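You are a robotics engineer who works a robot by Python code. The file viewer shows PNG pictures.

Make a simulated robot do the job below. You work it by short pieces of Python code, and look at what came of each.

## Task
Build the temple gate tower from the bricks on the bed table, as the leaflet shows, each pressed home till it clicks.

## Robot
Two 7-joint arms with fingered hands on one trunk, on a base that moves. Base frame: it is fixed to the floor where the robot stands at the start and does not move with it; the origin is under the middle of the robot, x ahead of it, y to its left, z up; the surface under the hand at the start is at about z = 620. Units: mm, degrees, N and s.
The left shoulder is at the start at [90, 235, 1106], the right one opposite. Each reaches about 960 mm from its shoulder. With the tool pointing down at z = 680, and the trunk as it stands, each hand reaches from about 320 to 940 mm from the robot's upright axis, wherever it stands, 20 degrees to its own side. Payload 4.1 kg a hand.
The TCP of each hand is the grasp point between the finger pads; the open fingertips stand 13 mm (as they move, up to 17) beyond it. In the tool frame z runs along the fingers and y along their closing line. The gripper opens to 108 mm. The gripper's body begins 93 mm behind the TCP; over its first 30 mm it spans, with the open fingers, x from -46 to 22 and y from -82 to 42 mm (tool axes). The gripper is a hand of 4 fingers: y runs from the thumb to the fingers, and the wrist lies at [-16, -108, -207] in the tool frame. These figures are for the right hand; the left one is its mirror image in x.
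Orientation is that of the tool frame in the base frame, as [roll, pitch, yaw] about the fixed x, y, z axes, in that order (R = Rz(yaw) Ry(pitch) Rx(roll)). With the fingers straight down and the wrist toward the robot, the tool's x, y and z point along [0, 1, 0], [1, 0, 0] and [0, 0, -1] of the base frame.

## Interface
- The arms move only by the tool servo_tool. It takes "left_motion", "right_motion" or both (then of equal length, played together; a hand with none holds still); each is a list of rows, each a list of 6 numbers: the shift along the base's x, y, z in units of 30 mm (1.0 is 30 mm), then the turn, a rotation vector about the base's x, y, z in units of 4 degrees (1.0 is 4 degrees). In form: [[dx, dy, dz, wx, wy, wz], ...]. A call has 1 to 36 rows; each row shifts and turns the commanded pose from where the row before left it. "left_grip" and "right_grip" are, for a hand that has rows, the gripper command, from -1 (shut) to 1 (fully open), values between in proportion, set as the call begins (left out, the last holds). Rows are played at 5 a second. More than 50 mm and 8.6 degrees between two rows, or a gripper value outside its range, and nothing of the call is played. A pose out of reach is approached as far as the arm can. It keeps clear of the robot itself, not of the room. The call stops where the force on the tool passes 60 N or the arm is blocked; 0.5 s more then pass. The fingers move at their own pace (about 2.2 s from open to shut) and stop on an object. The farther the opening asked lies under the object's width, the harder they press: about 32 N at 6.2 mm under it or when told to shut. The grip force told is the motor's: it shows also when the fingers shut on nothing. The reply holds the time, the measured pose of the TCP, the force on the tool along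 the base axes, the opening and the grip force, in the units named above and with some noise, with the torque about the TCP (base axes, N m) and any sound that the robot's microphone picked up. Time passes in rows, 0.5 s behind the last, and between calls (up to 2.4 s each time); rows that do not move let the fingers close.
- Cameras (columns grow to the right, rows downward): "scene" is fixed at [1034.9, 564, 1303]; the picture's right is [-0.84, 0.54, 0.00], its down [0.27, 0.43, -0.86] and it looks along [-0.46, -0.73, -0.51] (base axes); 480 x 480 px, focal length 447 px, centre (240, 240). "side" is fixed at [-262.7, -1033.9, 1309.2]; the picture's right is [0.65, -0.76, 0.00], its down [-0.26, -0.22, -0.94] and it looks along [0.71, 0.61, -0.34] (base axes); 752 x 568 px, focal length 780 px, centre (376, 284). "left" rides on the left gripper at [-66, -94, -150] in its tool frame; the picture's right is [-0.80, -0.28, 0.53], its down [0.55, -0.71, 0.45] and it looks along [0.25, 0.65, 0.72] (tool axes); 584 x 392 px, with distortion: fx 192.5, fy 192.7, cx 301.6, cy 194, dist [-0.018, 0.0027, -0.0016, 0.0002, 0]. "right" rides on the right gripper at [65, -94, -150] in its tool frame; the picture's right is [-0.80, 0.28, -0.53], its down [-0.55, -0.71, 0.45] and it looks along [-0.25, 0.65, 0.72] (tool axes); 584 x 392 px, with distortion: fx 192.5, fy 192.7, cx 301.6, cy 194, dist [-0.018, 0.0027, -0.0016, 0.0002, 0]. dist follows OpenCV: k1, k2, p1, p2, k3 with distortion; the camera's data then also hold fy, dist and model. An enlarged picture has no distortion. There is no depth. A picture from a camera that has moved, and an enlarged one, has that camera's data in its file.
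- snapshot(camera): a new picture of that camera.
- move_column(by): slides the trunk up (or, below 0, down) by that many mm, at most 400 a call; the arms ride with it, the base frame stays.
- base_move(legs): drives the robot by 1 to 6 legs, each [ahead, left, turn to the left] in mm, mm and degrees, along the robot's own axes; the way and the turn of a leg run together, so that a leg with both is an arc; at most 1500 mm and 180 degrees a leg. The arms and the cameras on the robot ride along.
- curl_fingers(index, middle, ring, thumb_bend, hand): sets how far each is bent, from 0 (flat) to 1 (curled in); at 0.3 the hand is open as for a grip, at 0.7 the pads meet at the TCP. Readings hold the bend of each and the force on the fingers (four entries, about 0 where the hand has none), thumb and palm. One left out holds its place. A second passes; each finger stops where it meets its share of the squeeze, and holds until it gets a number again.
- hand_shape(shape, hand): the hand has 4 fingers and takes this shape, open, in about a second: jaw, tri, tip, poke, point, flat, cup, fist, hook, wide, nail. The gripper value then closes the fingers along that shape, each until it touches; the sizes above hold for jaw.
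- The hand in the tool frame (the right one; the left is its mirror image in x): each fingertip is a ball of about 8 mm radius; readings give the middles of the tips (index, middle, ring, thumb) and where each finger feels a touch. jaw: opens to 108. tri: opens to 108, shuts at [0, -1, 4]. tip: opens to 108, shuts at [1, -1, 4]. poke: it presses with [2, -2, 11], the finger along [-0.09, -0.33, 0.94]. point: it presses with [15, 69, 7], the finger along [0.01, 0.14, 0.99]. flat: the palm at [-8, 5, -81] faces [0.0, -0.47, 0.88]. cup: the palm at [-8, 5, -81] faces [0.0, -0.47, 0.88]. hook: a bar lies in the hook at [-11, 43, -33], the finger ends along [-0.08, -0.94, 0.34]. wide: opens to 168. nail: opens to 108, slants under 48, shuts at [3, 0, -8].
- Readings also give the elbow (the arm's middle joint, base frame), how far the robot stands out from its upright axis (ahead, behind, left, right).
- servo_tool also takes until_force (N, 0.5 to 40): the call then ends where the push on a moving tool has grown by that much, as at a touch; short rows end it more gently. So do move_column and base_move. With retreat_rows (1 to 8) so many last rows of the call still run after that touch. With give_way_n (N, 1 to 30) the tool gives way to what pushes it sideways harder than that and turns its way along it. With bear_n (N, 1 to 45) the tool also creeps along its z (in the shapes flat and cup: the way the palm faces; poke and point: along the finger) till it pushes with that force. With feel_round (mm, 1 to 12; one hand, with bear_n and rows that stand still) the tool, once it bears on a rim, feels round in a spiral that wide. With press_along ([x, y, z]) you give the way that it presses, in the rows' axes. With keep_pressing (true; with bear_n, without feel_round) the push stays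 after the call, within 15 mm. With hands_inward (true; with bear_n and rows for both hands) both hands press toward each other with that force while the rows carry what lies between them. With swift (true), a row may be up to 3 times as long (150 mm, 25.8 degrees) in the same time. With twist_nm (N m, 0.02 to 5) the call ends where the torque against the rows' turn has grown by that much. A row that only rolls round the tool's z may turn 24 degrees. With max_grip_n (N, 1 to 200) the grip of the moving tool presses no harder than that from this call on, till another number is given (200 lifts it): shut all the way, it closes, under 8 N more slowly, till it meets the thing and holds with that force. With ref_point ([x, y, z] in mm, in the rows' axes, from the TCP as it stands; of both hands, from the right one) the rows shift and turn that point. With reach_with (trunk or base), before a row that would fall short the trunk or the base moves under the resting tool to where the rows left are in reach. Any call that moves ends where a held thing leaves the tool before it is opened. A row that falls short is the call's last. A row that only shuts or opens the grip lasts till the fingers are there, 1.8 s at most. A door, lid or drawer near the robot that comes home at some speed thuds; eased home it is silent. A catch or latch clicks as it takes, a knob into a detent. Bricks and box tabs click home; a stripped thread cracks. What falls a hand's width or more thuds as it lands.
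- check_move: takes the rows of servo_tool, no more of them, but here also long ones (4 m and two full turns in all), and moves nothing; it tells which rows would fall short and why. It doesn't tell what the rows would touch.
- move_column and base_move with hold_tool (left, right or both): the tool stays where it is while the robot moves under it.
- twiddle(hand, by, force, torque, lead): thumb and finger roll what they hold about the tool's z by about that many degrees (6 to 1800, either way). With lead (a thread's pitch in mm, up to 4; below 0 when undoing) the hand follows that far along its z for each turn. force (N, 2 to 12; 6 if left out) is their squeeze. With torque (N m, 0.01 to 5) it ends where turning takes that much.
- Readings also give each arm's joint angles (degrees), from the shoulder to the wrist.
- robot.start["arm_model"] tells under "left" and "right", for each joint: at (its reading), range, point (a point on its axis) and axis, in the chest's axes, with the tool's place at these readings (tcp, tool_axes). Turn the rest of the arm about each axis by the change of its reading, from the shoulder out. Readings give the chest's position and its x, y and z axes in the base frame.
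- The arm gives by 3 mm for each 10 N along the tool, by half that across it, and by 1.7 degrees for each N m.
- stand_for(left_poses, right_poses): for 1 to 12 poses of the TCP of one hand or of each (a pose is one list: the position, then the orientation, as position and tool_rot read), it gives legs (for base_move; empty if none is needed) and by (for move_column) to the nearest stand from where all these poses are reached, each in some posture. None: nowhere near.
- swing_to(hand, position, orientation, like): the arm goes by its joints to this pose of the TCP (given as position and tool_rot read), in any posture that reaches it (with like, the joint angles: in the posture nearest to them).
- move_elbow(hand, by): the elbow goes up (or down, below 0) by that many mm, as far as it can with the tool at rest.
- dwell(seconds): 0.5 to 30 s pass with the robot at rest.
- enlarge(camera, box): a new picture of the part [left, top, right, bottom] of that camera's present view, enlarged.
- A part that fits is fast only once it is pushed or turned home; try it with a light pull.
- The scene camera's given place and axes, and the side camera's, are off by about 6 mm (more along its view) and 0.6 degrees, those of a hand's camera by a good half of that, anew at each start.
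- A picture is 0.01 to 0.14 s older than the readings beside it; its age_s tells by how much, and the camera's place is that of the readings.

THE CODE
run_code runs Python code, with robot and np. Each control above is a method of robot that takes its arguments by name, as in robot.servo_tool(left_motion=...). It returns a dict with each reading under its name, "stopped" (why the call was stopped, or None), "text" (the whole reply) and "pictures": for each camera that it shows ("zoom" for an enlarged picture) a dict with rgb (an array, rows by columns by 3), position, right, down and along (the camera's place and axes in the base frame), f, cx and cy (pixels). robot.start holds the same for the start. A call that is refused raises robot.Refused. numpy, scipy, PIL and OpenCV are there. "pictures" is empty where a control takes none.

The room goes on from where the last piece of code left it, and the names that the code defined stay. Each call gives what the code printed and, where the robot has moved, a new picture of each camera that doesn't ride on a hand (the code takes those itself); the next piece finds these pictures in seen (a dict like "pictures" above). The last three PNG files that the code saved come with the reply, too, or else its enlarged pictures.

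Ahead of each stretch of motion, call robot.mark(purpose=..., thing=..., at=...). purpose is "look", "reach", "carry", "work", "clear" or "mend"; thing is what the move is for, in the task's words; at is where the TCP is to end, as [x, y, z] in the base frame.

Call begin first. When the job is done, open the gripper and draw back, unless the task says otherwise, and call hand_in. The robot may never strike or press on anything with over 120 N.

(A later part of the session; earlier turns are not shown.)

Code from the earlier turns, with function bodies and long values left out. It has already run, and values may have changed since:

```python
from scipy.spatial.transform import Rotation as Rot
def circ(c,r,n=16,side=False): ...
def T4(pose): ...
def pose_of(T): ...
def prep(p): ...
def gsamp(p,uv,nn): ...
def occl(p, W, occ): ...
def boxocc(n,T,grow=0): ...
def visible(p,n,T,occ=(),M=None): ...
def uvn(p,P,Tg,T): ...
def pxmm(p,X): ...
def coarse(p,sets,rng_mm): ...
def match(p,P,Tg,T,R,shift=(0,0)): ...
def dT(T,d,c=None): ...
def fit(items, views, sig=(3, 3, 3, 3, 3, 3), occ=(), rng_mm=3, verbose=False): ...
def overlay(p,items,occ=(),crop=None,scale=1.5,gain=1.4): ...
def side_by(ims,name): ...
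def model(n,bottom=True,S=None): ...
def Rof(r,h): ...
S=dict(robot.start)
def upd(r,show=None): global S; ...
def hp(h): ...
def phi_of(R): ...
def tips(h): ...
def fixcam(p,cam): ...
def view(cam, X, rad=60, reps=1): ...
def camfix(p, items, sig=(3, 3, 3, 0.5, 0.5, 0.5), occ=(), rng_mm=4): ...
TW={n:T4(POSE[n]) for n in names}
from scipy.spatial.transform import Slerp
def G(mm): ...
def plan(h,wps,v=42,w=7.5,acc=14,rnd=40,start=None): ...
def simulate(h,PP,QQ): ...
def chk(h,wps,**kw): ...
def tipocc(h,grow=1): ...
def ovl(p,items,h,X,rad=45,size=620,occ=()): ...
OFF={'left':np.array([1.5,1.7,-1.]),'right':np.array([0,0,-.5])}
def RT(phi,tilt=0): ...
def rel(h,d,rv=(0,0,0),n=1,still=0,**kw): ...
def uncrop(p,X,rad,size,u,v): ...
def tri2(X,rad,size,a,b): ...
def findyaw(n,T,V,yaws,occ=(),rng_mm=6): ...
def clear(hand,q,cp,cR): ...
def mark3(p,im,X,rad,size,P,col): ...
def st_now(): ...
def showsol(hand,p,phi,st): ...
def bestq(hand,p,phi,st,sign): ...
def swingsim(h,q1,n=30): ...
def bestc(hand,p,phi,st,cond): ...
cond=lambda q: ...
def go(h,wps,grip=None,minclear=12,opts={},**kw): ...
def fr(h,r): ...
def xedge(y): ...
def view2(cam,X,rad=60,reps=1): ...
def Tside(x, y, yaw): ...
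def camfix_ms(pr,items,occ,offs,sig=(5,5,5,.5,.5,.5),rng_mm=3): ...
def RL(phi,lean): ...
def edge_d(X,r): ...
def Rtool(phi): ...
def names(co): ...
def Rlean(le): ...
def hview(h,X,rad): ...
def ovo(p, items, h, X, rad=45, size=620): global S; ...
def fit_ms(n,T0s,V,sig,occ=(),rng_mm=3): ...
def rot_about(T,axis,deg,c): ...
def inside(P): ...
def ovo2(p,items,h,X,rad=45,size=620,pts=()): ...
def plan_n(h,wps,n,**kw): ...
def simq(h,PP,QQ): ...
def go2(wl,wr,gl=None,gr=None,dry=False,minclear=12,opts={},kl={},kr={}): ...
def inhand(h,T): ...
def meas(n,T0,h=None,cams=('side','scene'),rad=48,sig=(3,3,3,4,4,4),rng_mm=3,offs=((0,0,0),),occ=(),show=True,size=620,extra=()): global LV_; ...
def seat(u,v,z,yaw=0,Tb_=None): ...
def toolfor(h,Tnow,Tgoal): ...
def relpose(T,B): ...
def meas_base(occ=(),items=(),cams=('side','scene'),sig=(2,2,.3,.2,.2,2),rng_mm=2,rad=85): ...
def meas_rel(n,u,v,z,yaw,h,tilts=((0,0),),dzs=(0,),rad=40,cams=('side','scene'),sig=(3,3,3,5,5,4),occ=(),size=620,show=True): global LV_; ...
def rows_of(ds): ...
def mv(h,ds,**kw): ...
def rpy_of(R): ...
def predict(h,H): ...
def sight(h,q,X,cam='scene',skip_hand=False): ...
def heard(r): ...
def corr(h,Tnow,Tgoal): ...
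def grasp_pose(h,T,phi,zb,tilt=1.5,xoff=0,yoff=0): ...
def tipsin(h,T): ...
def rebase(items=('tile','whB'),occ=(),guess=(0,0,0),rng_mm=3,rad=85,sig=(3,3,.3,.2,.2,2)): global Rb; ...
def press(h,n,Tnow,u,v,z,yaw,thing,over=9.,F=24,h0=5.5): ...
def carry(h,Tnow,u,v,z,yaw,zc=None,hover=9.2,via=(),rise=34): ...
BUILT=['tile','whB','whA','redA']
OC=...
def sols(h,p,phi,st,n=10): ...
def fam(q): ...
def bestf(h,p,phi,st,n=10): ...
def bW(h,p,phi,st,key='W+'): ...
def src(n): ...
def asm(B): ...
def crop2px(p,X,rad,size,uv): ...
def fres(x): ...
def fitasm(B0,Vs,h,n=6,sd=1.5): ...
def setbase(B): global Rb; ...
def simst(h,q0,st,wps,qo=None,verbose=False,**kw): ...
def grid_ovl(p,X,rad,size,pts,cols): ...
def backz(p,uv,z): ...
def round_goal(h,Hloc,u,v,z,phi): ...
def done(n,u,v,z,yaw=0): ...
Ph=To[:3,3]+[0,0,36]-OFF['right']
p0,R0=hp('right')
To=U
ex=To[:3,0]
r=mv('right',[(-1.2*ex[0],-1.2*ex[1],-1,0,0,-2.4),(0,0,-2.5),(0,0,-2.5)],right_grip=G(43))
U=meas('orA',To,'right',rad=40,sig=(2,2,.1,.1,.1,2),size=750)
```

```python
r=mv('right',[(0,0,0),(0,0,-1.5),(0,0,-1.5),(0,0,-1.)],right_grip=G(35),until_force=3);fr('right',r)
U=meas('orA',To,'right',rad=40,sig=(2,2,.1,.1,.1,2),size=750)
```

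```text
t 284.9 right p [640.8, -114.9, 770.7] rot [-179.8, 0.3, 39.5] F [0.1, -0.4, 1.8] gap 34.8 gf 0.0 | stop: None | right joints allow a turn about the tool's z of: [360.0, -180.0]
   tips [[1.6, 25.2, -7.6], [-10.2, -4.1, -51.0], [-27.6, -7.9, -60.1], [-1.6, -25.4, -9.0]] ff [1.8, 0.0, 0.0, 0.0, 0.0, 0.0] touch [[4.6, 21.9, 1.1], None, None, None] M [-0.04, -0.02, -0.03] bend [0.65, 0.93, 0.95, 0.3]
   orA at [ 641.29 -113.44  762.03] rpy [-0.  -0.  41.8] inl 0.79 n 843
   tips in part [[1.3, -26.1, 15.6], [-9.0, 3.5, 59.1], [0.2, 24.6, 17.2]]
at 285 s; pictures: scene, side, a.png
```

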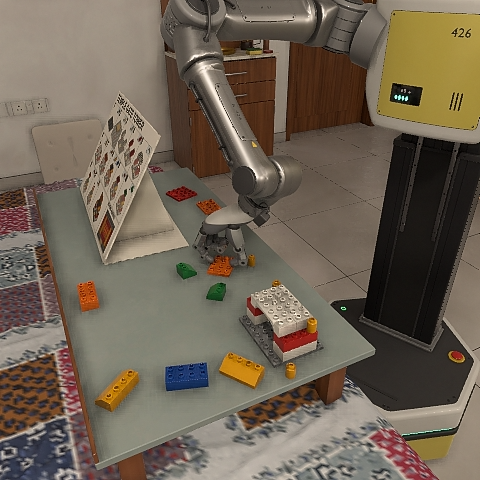

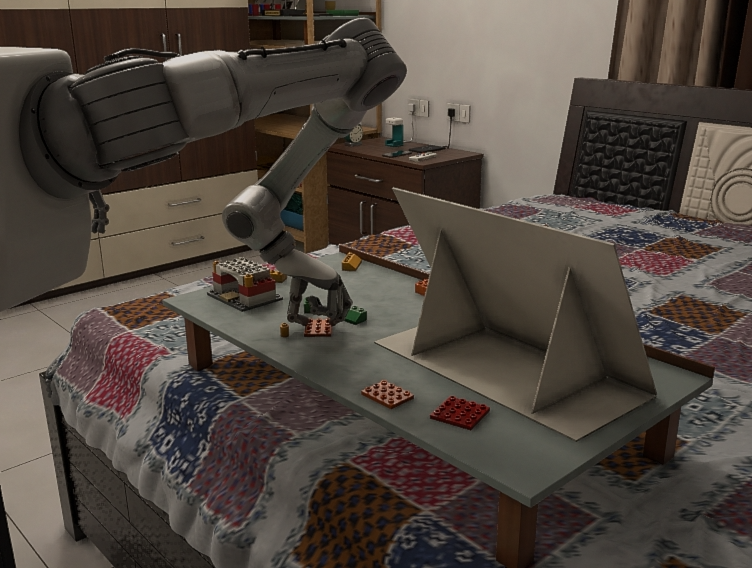

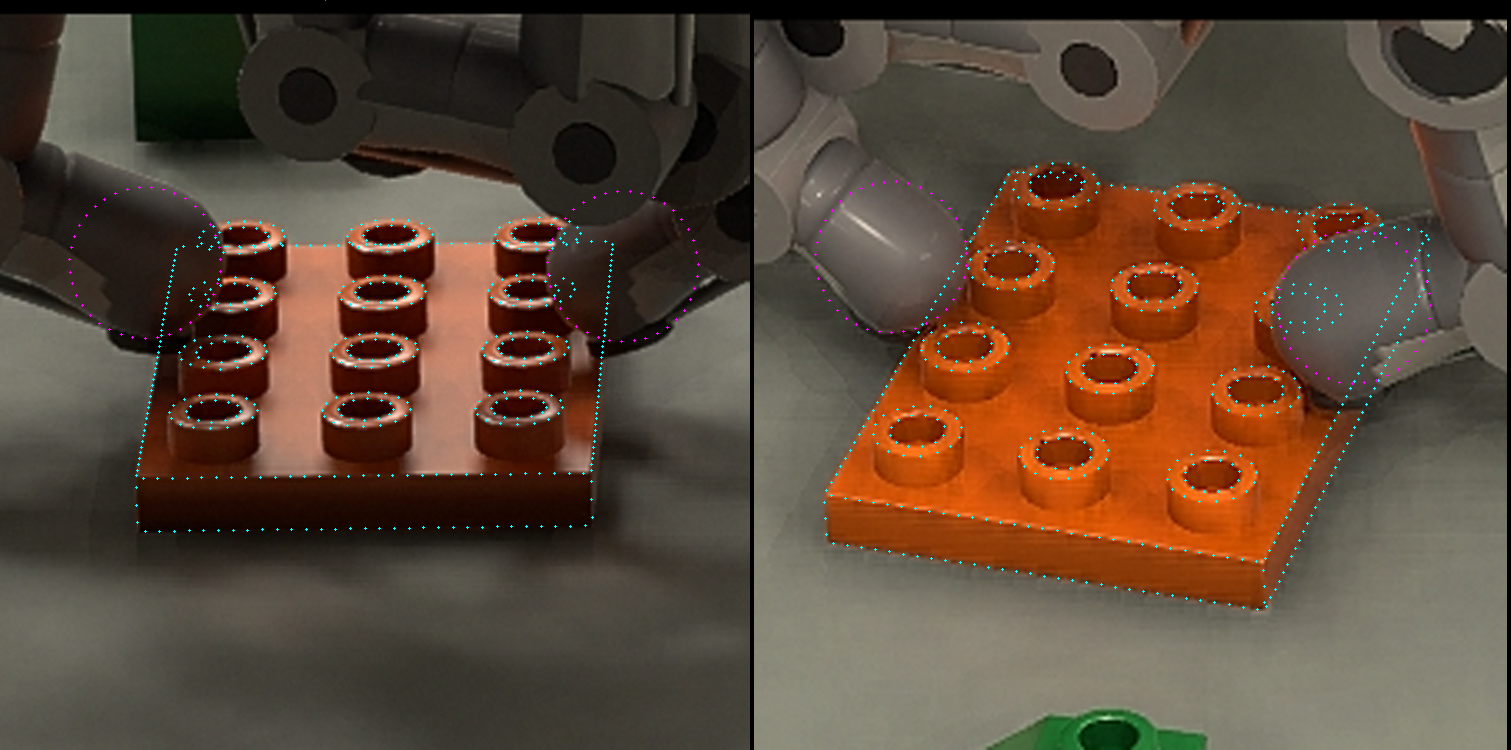

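```python
ax=hp('right')[1][:,0]
r=mv('right',[(0,0,-.2)+tuple(ax*1.0)],right_grip=G(21),max_grip_n=5);fr('right',r)
U=meas('orA',To,'right',rad=40,sig=(2,2,1,2,2,3),size=750)
```

```text
t 285.7 right p [639.4, -115.6, 770.4] rot [-179.2, 0.1, 39.6] F [0.9, 0.1, 2.3] gap 31.4 gf 5.1 | stop: None | right joints allow a turn about the tool's z of: [360.0, -180.0]
   tips [[2.0, 22.1, -7.3], [-9.2, -3.9, -52.4], [-27.7, -7.9, -60.9], [-1.6, -25.4, -9.0]] ff [4.5, 0.0, 0.0, 0.0, 3.3, 0.0] touch [[2.7, 18.2, -0.7], None, None, [1.9, -20.6, 0.2]] M [-0.02, -0.03, 0.04] bend [0.69, 0.94, 0.96, 0.29]
   orA at [ 641.31 -113.64  762.02] rpy [ 0.   0.  42.2] inl 0.78 n 793
   tips in part [[0.3, -22.5, 14.8], [-9.6, 3.3, 60.2], [-1.1, 25.0, 17.1]]
at 286 s; pictures: scene, side, a.png
```

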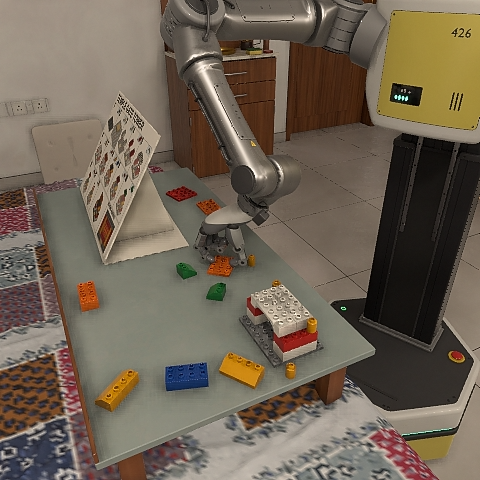

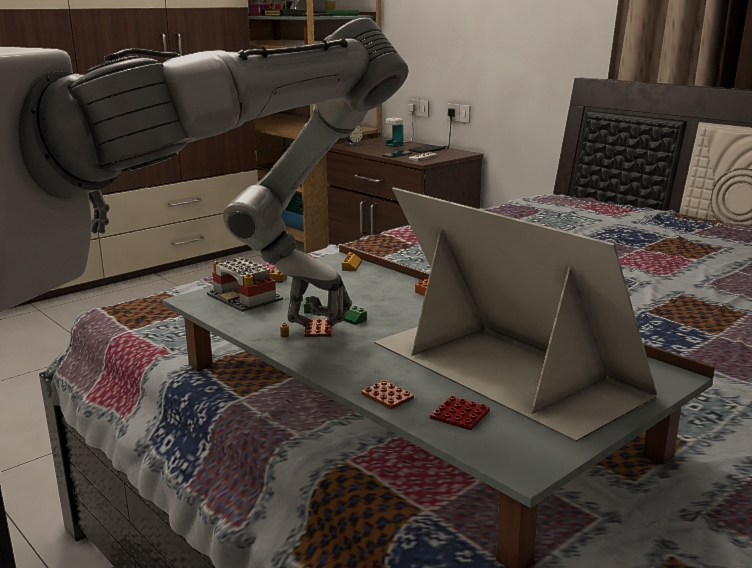

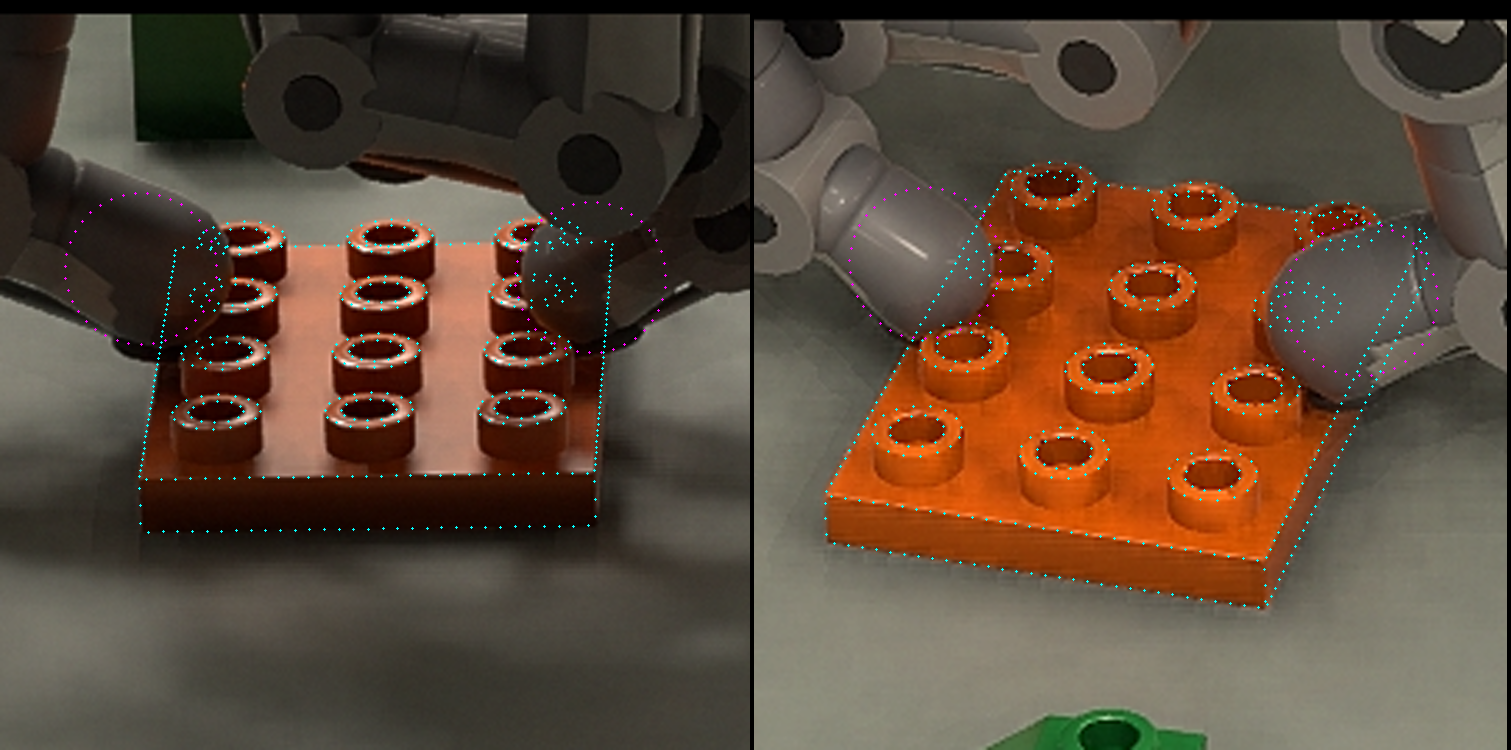

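```python
T0_=U.copy()
robot.mark(purpose='carry',thing='orange plate',at=[float(a) for a in seat(24,0,64)[:3,3]+[0,0,8]])
r=mv('right',[(0,0,3),(0,0,6),(0,0,6)]);fr('right',r)
T1=T0_.copy();T1[2,3]+=14
U=meas('orA',T1,'right',rad=44,sig=(2,2,3,5,5,3),size=750,offs=((0,0,0),(0,0,-3),(0,0,-14)))
```

```text
t 286.7 right p [638.3, -114.3, 785.3] rot [-179.2, 0.2, 39.6] F [0.3, -0.1, 0.5] gap 29.9 gf 4.8 | stop: None | right joints allow a turn about the tool's z of: [360.0, -180.0]
   tips [[1.2, 21.8, -8.0], [-8.5, -2.6, -61.1], [-26.9, -6.2, -69.1], [0.4, -23.3, -9.1]] ff [5.2, 0.0, 0.0, 0.0, 3.9, 0.1] touch [[2.0, 19.4, 0.7], None, None, [1.2, -20.6, 0.6]] M [0.0, -0.01, 0.02] bend [0.68, 1.0, 1.0, 0.29]
   orA at [ 641.31 -113.64  774.89] rpy [ 0.8  0.3 41.6] inl 0.80 n 789
   tips in part [[-0.2, -20.3, 17.8], [-9.2, 4.5, 70.9], [0.5, 24.8, 18.9]]
at 287 s; pictures: scene, side, a.png
```

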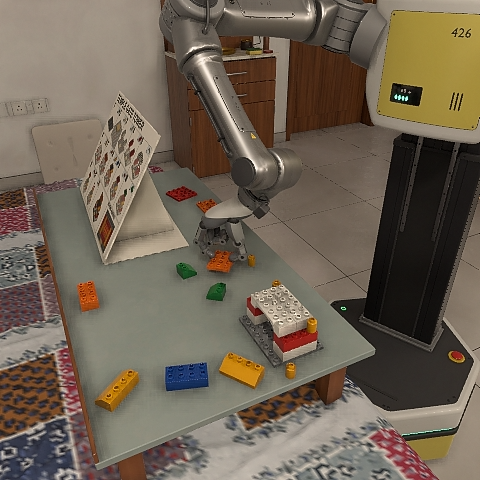

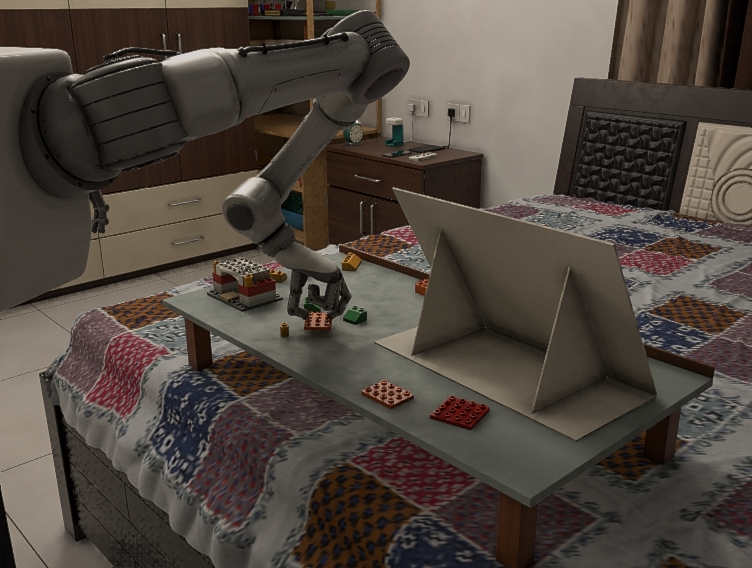

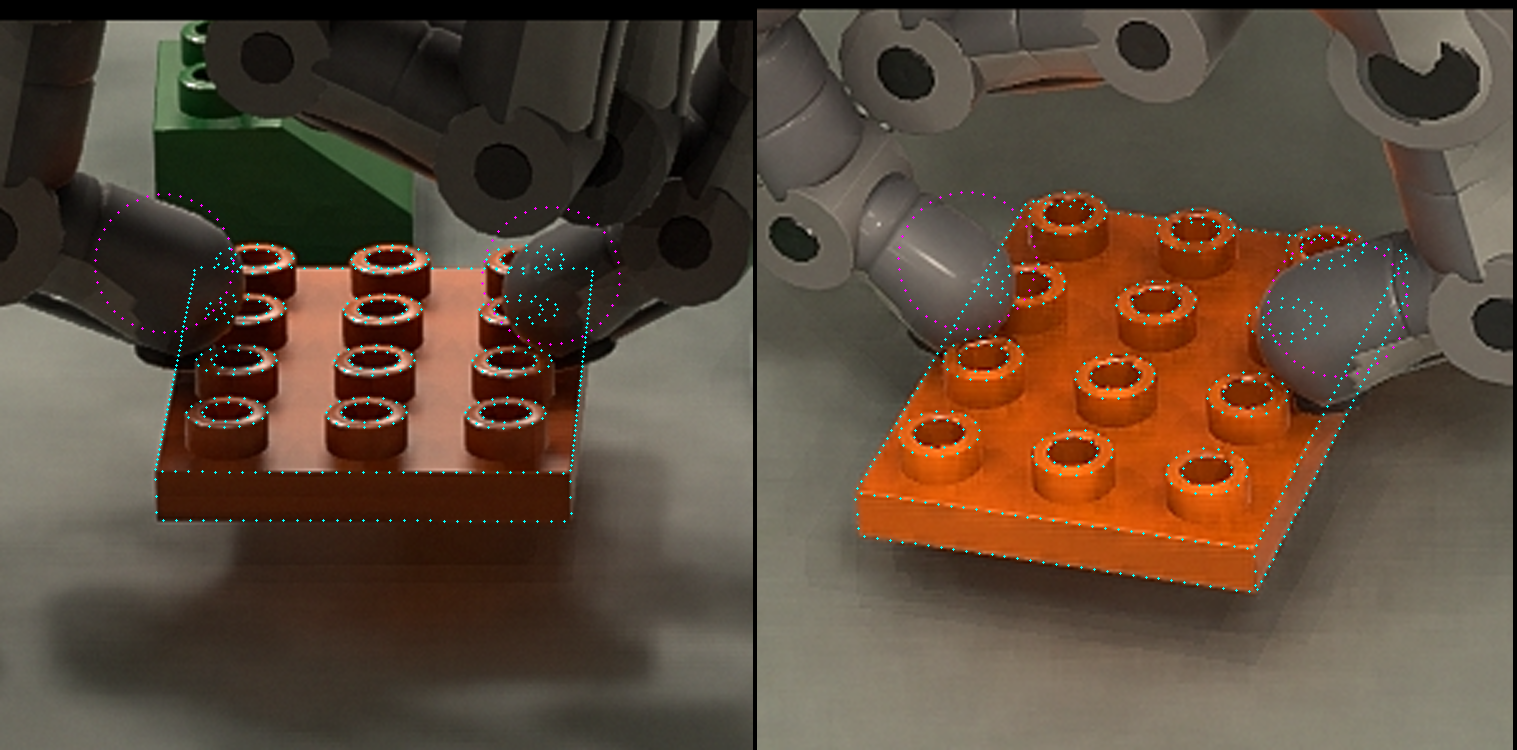

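```python
TA=U.copy();p0,R0=hp('right')
Pg,Rg=toolfor('right',TA,seat(24,0,64+8.5,-90));print(Pg,phi_of(Rg))
Rm=Slerp([0,1],Rot.from_matrix([R0,Rg]))(.25).as_matrix()
wps=[(p0+[0,0,22],None),(np.r_[p0[:2]+[3,45],Pg[2]+16],Rm),(np.r_[Pg[:2]+[0,-12],Pg[2]+18],Rg),(Pg,Rg)]
robot.mark(purpose='carry',thing='orange plate',at=[float(a) for a in Pg])
r=go('right',wps,v=32,acc=8,w=6,rnd=30);fr('right',r)
U=meas_rel('orA',24,0,64+8.5,-90,'right',rad=52,occ=OC(),dzs=(0,-3),size=700)
```

```text
[663.82 138.9  844.94] -98.74714230646305
t 290.7 right p [663.0, 138.7, 846.0] rot [-179.8, -0.2, -8.7] F [-0.1, -0.4, 0.1] gap 29.5 gf 5.0 | stop: None | right joints allow a turn about the tool's z of: [20.0, -150.0]
   err [ 0.82  0.2  -1.06] q [90.9, 4.5, -107.3, 30.2, -75.2, 104.8, -22.6] clear 138 sim 111
   tips [[2.6, 22.4, -7.8], [-8.5, -2.6, -61.1], [-26.9, -6.2, -69.1], [0.0, -24.2, -7.7]] ff [5.7, 0.0, 0.0, 0.0, 4.6, 0.2] touch [[1.8, 17.7, 0.1], None, None, [1.5, -19.6, 0.5]] M [-0.01, 0.02, 0.01] bend [0.69, 1.0, 1.0, 0.28]
   orA off seat (u,v,z,rx,ry,rz) [ 2.1  -1.03  0.59  0.11  0.81  0.43] inl 0.65 n 780
at 291 s; pictures: scene, side, a.png
```

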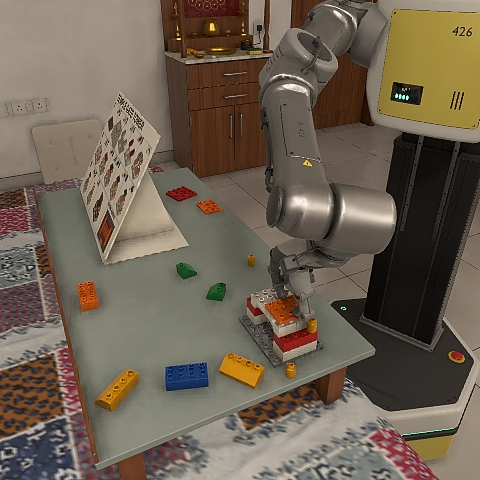

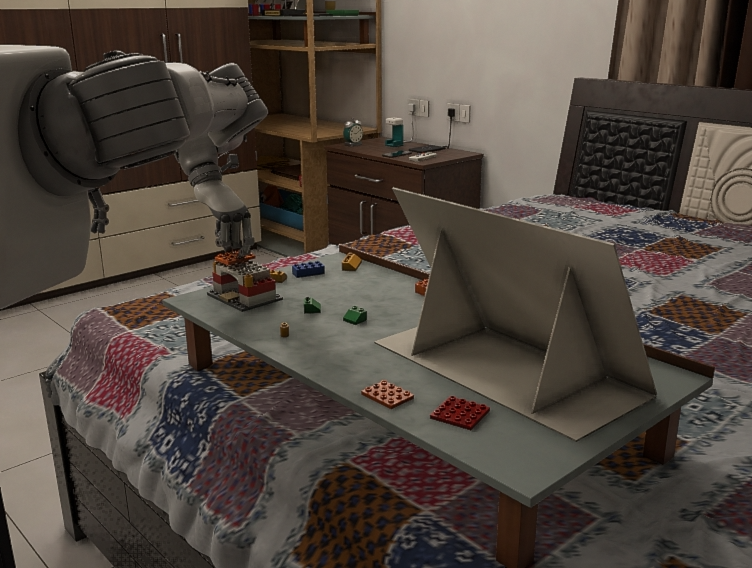

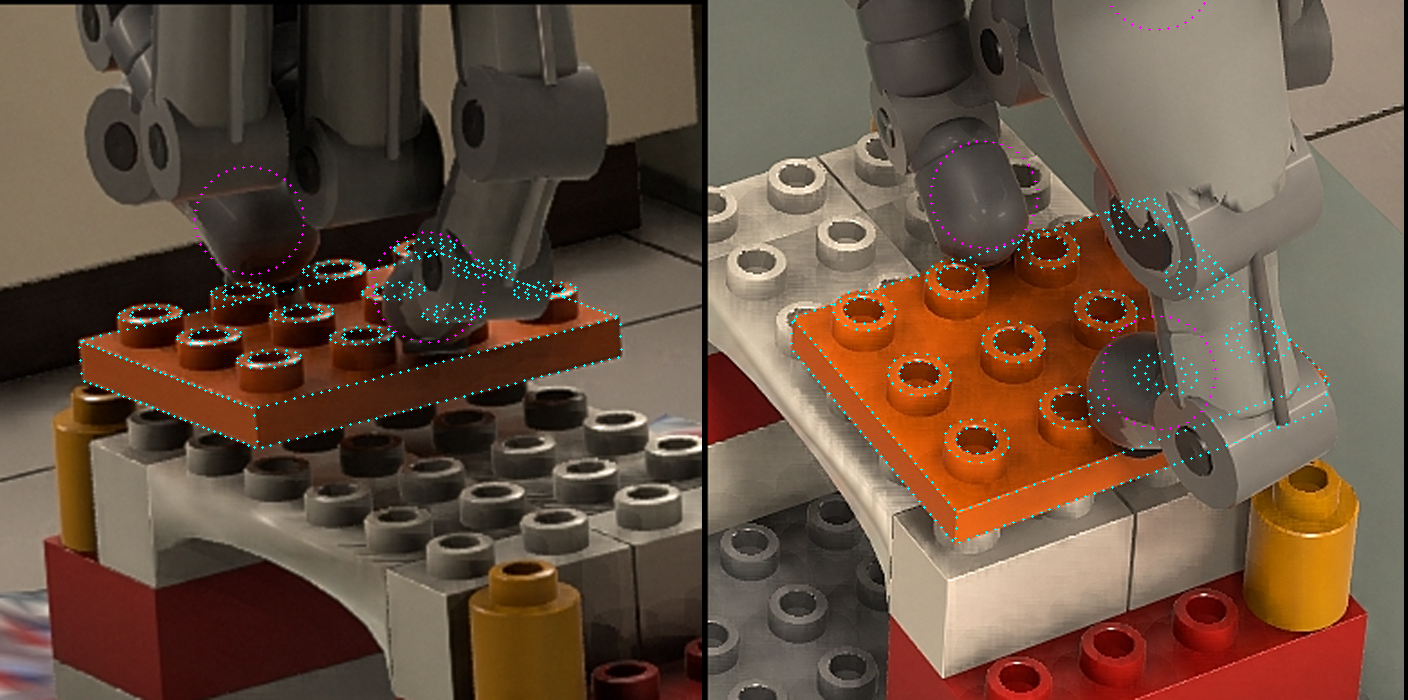

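```python
r=press('right','orA',U,24,0,64,-90,'orange plate',over=7,F=25,h0=5.5)
U=meas_rel('orA',24,0,64,-90,'right',rad=52,occ=OC(),dzs=(0,3.3),size=700)
```

```text
t 292.1 right p [664.7, 135.6, 835.5] rot [-178.8, -0.5, -9.3] F [-1.4, -1.3, 17.6] gap 33.7 gf 4.4 | stop: None | right joints allow a turn about the tool's z of: [30.0, -260.0]
   tips [[2.3, 22.0, -9.2], [-8.5, -2.6, -61.1], [-26.9, -6.2, -69.1], [-0.1, -25.0, -10.0]] ff [18.5, 0.0, 0.1, 0.1, 11.8, 0.1] touch [[3.7, 18.2, -1.5], None, None, [1.0, -20.0, -0.2]] M [-0.08, -0.07, -0.07] bend [0.7, 1.0, 1.0, 0.28]
   []
   orA off seat (u,v,z,rx,ry,rz) [-0.06 -0.3   3.09  0.2  -0.54  0.01] inl 0.68 n 753
at 292 s; pictures: scene, side, a.png
```

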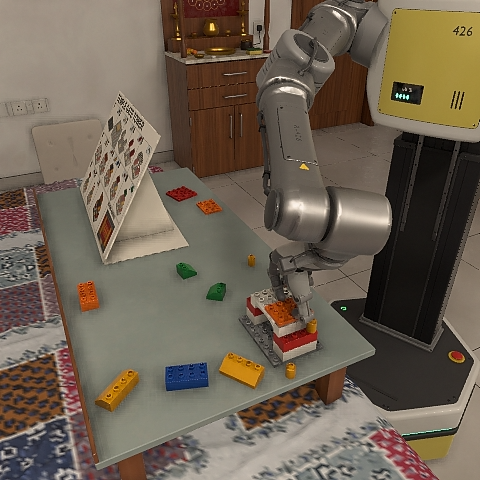

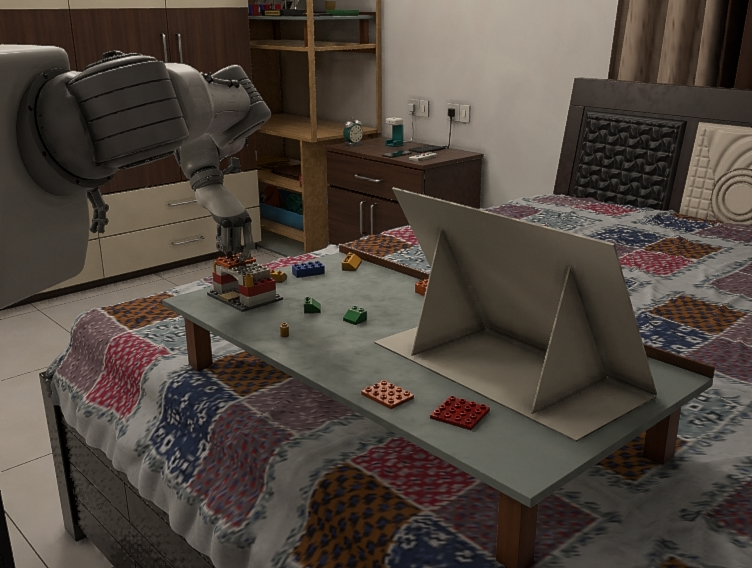

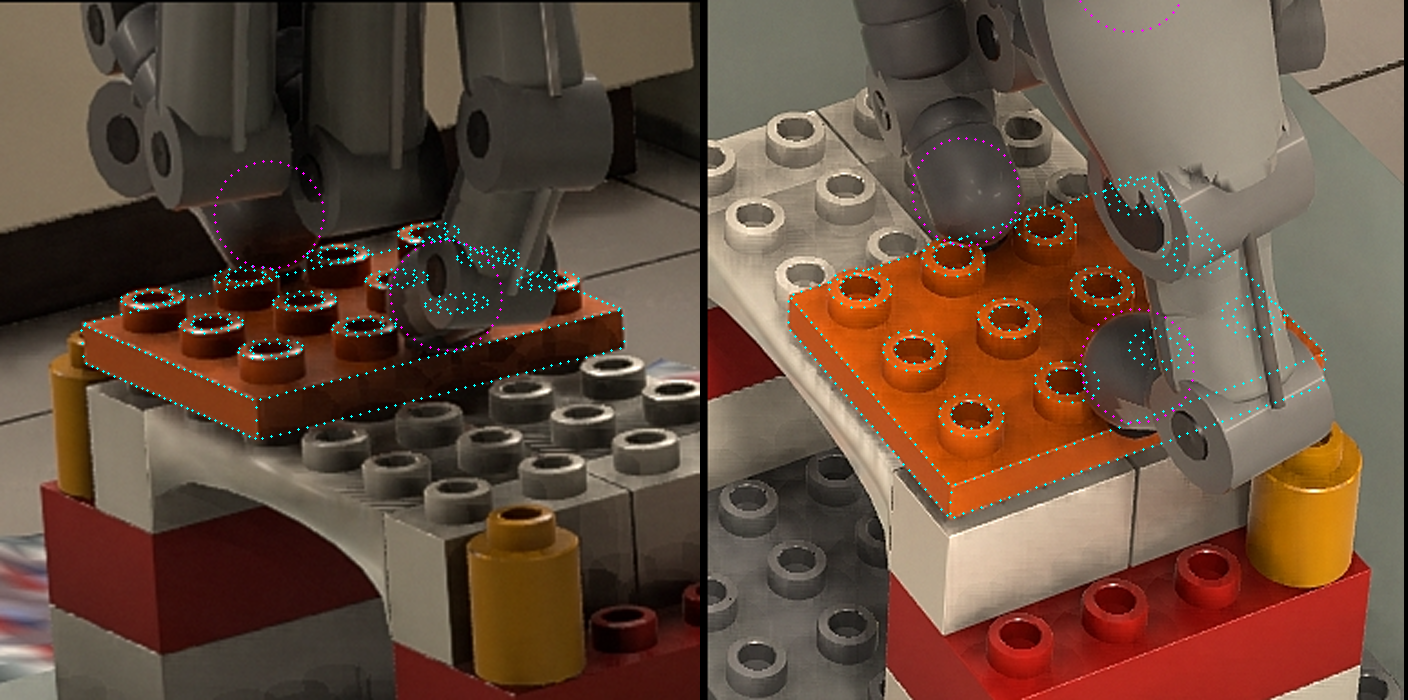

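```python
r=mv('right',[(0,0,-4),(0,0,-4),(0,0,-3.5),(0,0,-3),(0,0,-2.5),(0,0,-2)],until_force=33);fr('right',r);print(heard(r))
U=meas_rel('orA',24,0,64,-90,'right',rad=52,occ=OC(),dzs=(0,3.3),size=700)
```

```text
t 293.7 right p [663.4, 136.7, 830.8] rot [-178.6, -1.1, -9.3] F [-5.6, -3.8, 47.4] gap 38.3 gf 5.4 | stop: None | right joints allow a turn about the tool's z of: [20.0, -260.0] heard: click
   tips [[2.1, 22.0, -11.7], [-8.5, -2.6, -61.1], [-26.9, -6.2, -69.1], [-0.1, -25.6, -12.0]] ff [34.2, 0.0, 0.0, 0.0, 30.4, 0.0] touch [[5.2, 17.3, -3.8], None, None, [4.2, -20.3, -1.8]] M [-0.02, -0.23, 0.0] bend [0.7, 1.0, 1.0, 0.31]
['heard: click']
   orA off seat (u,v,z,rx,ry,rz) [-0.1  -0.33 -0.15  0.05  0.    0.1 ] inl 0.66 n 701
at 294 s; pictures: scene, side, a.png
```

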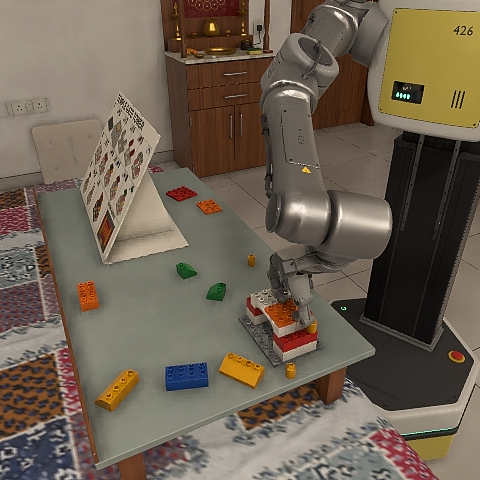

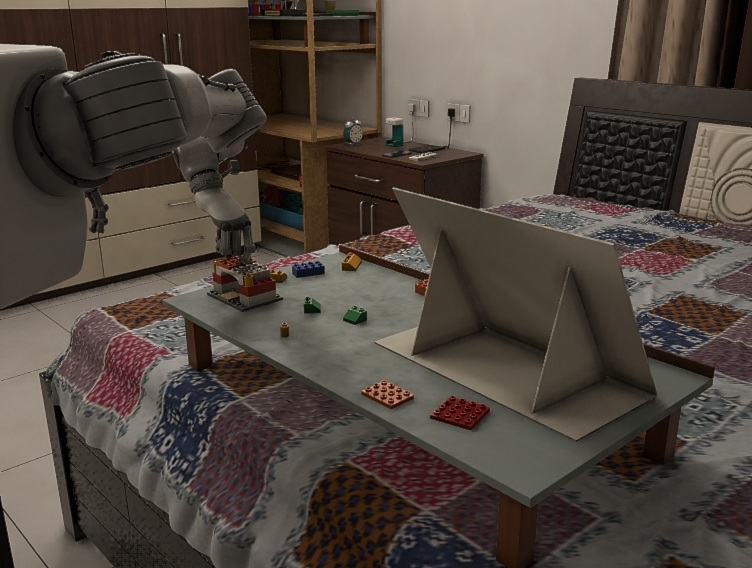

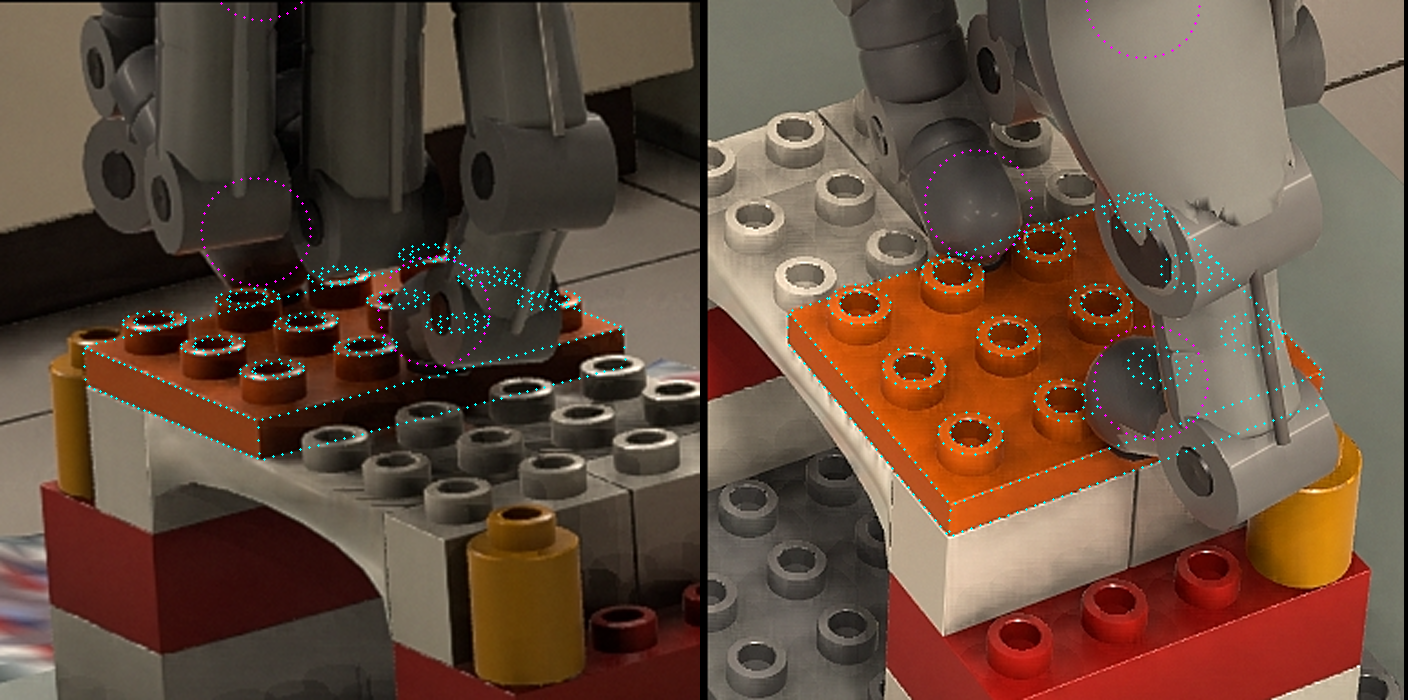

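```python
done('orA',24,0,64,-90)
p0,R0=hp('right')
robot.mark(purpose='clear',thing='orange plate',at=[float(a) for a in p0+[0,0,30]])
r=mv('right',[(0,0,9),(0,0,9),(0,0,6.5)]);fr('right',r)
def nail_pose(h,T,phi,dz=0,Hc=(1.0,-.6,7.6),dphi=-2.3,tilt=-.8):
    s=1 if h=='right' else -1
    R=RT(phi+s*dphi,tilt);return T[:3,3]-R@(np.array(Hc)*[s,1,1])-OFF[h]+[0,0,dz],R
To=TW['orB'];Ph,Rh=nail_pose('right',To,-5.8,8)
p0,R0=hp('right')
wps=[(p0+[0,0,30],None),((610,-60,870),-70),(Ph+[8,25,50],Rh),(Ph,Rh)]
print(Ph);q=simst('right',S['right_joint angles'],st_now(),wps,verbose=True)
Xs=np.array([To[:3,3]+[a,0,6] for a in(-24,0,24)]);print([sight('right',q,Xs,c,True) for c in('scene','side')])
```

```text
t 294.8 right p [664.8, 136.7, 834.3] rot [-179.1, -0.5, -9.2] F [0.9, 0.2, -0.6] gap 31.4 gf 4.9 | stop: None | right joints allow a turn about the tool's z of: [30.0, -260.0]
   tips [[1.9, 21.1, -7.5], [-8.5, -2.6, -61.1], [-26.9, -6.2, -69.1], [0.7, -26.1, -8.7]] ff [27.4, 0.1, 0.0, 0.1, 4.0, 0.1] touch [[5.1, 17.8, -1.1], None, None, [0.5, -18.6, -0.6]] M [0.01, 0.01, -0.02] bend [0.7, 1.0, 1.0, 0.3]
[ 526.54 -372.15  778.21]
   [663. 136. 840.] -99 [  90.    5. -107.   32.  -75.  103.  -21.] True 125 12 [ 530.  -42. 1161.]
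   [664. 137. 850.] -99 [  91.    6. -107.   33.  -75.  104.  -21.] True 135 11 [ 532.  -44. 1169.]
   [662. 126. 865.] -97 [  93.    9. -106.   39.  -75.  104.  -19.] True 148 11 [ 543.  -59. 1187.]
   [652.  89. 866.] -92 [  94.   17. -106.   55.  -77.  100.  -17.] True 148 15 [ 565.  -99. 1210.]
   [641.  50. 867.] -86 [  95.   24. -107.   68.  -80.   97.  -15.] True 149 18 [ 579. -137. 1230.]
   [630.  10. 868.] -80 [  96.   29. -108.   80.  -83.   94.  -15.] True 151 21 [ 588. -171. 1247.]
   [619. -29. 869.] -75 [  97.   35. -110.   90.  -87.   92.  -15.] True 155 23 [ 592. -204. 1263.]
   [608. -67. 868.] -68 [  98.   39. -112.   99.  -92.   89.  -16.] True 158 26 [ 593. -234. 1275.]
   [ 599. -101.  864.] -61 [  98.   44. -114.  107.  -98.   87.  -18.] True 138 28 [ 592. -263. 1284.]
   [ 590. -135.  859.] -54 [  99.   48. -116.  115. -104.   84.  -20.] True 124 29 [ 589. -291. 1291.]
   [ 581. -169.  854.] -46 [  99.   52. -119.  122. -112.   82.  -22.] True 118 22 [ 584. -320. 1297.]
   [ 572. -203.  849.] -39 [  99.   57. -123.  128. -120.   80.  -24.] True 114 16 [ 577. -352. 1302.]
   [ 563. -237.  844.] -32 [  99.   63. -128.  133. -130.   77.  -27.] True 100 11 [ 565. -386. 1306.]
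   [ 554. -272.  839.] -24 [ 100.   69. -133.  138. -140.   74.  -32.] True 94 6 [ 547. -425. 1310.]
   [ 545. -306.  834.] -17 [ 101.   76. -140.  141. -151.   69.  -38.] True 97 3 [ 521. -467. 1315.]
   [ 537. -338.  827.] -10 [ 101.   85. -145.  142. -160.   63.  -48.] True 106 2 [ 481. -517. 1314.]
   [ 531. -359.  805.] -8 [  85.   94. -130.  140. -162.   61.  -58.] False 117 2 [ 439. -565. 1279.]
   [ 528. -369.  785.] -8 [  66.   97. -111.  139. -162.   60.  -62.] False 121 2 [ 421. -584. 1253.]
   [ 527. -372.  778.] -8 [  53.   98.  -98.  138. -162.   60.  -65.] False 114 2 [ 409. -594. 1240.]
18 rows ok False clear 94.0 margin 2.0 other 999.0 q [  53.   98.  -98.  138. -162.   60.  -65.] elbow [ 409. -594. 1240.]
[133, 86]
at 295 s; pictures: scene, side
```

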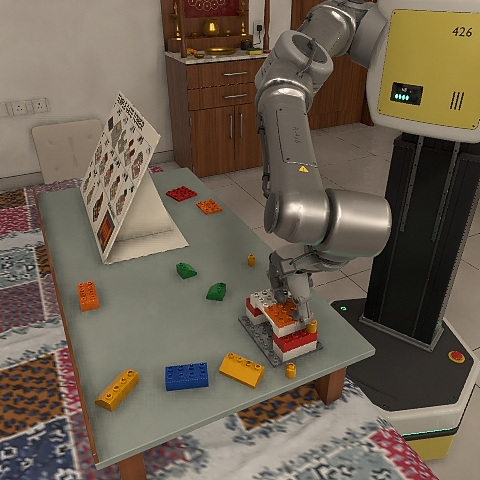

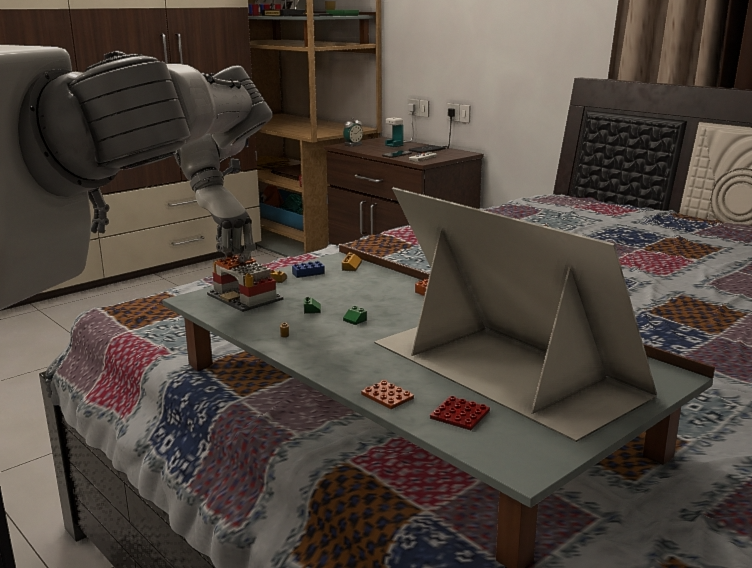

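```python
r=mv('right',[(0,0,0)],right_grip=G(38),max_grip_n=200);fr('right',r)
Vs=rebase(items=tuple(BUILT),occ=tipocc('right'));setbase(TW['base'])
X=TW['base'][:3,3]+[0,0,50]
side_by([ovl(p,asm(TW['base']),None,X,80,700) for p in Vs],'a.png')
```

```text
t 296.0 right p [664.8, 136.7, 834.1] rot [-178.9, -0.4, -9.2] F [1.2, 0.3, 0.1] gap 37.7 gf 0.1 | stop: None | right joints allow a turn about the tool's z of: [30.0, -260.0]
   tips [[2.3, 24.9, -9.7], [-8.5, -2.6, -61.1], [-26.9, -6.2, -69.1], [-0.8, -26.6, -8.7]] ff [22.5, 0.0, 0.0, 0.0, 0.0, 0.0] touch [[4.6, 21.8, -1.0], None, None, None] M [0.03, -0.03, 0.05] bend [0.66, 1.0, 1.0, 0.29]
   base [663.24 110.98 762.05  83.5 ] d [ 0.17 -3.76  0.    0.02  0.04  0.29] inl 0.64 n 4553
at 296 s; pictures: scene, side, a.png
```

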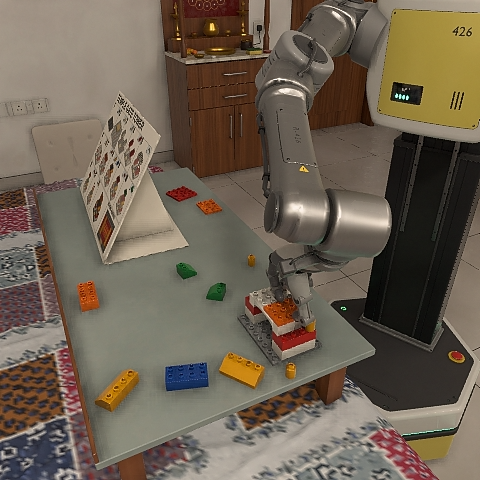

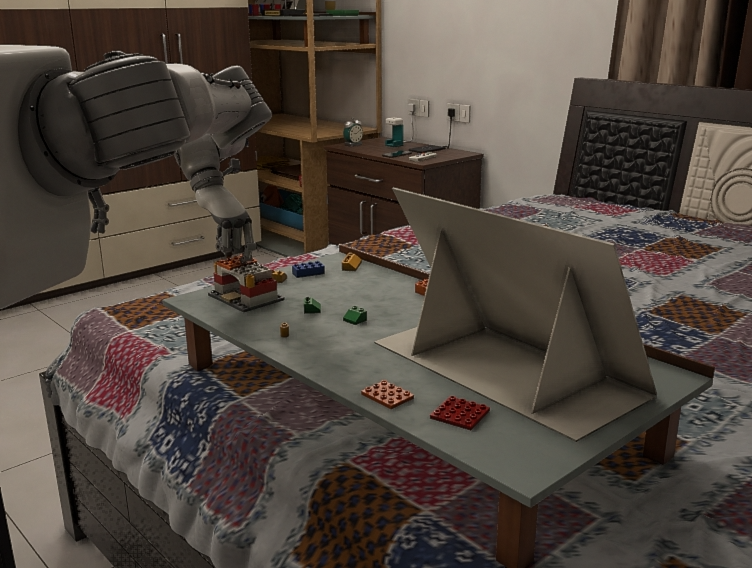

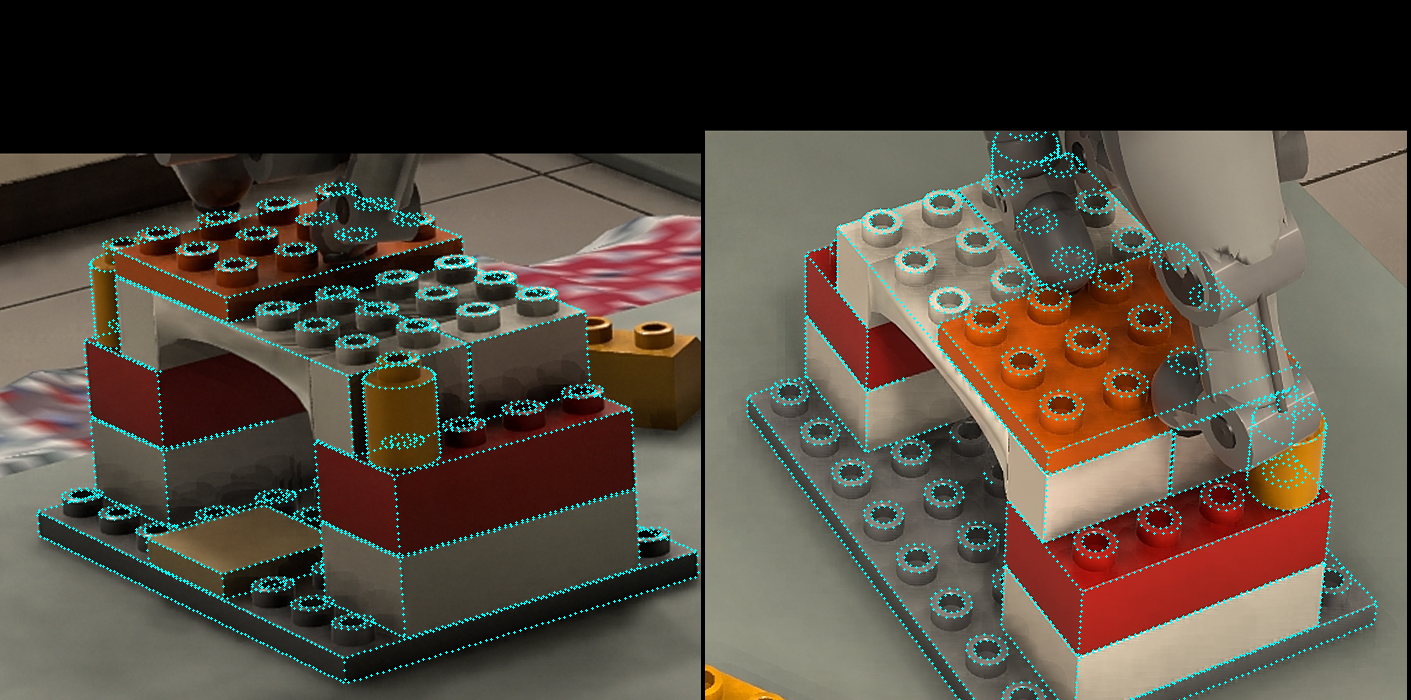

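```python
Bprev=TW['base'].copy();eu=Bprev[:3,0]
robot.mark(purpose='mend',thing='orange plate (free the jammed nail)',at=[float(a) for a in hp('right')[0]-3*eu])
r=mv('right',[(0,0,-5),(0,0,-4),(0,0,-2)]);fr('right',r)
r=mv('right',[(0,0,0),tuple(-1.2*eu),tuple(-1.2*eu)],right_grip=G(45));fr('right',r)
Vs=rebase(items=tuple(BUILT),occ=tipocc('right'),guess=tuple(-2*eu),rng_mm=5);setbase(TW['base']);print(relpose(TW['base'],Bprev))
X=seat(15,0,70)[:3,3]
side_by([ovo(p,[('orA',TW['orA'])],'right',X,42,700) for p in Vs],'a.png')
```

```text
t 297.2 right p [664.0, 135.0, 832.0] rot [-179.7, -0.6, -9.1] F [-1.6, -3.9, 19.0] gap 38.9 gf 0.0 | stop: None | right joints allow a turn about the tool's z of: [20.0, -260.0]
   tips [[1.7, 23.9, -11.0], [-8.5, -2.6, -61.1], [-26.9, -6.2, -69.1], [-0.8, -26.6, -8.7]] ff [26.7, 0.2, 0.1, 0.0, 0.0, 0.1] touch [[4.0, 20.1, -3.1], None, None, None] M [-0.41, -0.05, -0.04] bend [0.69, 1.0, 1.0, 0.29]
t 300.1 right p [662.6, 133.8, 828.9] rot [-180.0, -0.4, -9.2] F [1.0, -0.8, 13.5] gap 45.8 gf 0.1 | stop: None | right joints allow a turn about the tool's z of: [30.0, -260.0]
   tips [[1.0, 28.5, -9.5], [-8.8, -4.2, -50.8], [-27.3, -8.6, -59.6], [-1.5, -31.5, -9.2]] ff [14.4, 0.0, 0.1, 0.0, 0.1, 0.0] touch [[-3.5, 27.7, -3.5], None, None, None] M [-0.32, 0.11, 0.01] bend [0.62, 0.93, 0.95, 0.3]
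   base [663.14 110.64 762.05  83.46] d [ 0.13  1.65 -0.    0.02  0.05 -0.04] inl 0.62 n 4414
[-0.34  0.06  0.    0.    0.   -0.04]
at 300 s; pictures: scene, side, a.png
```

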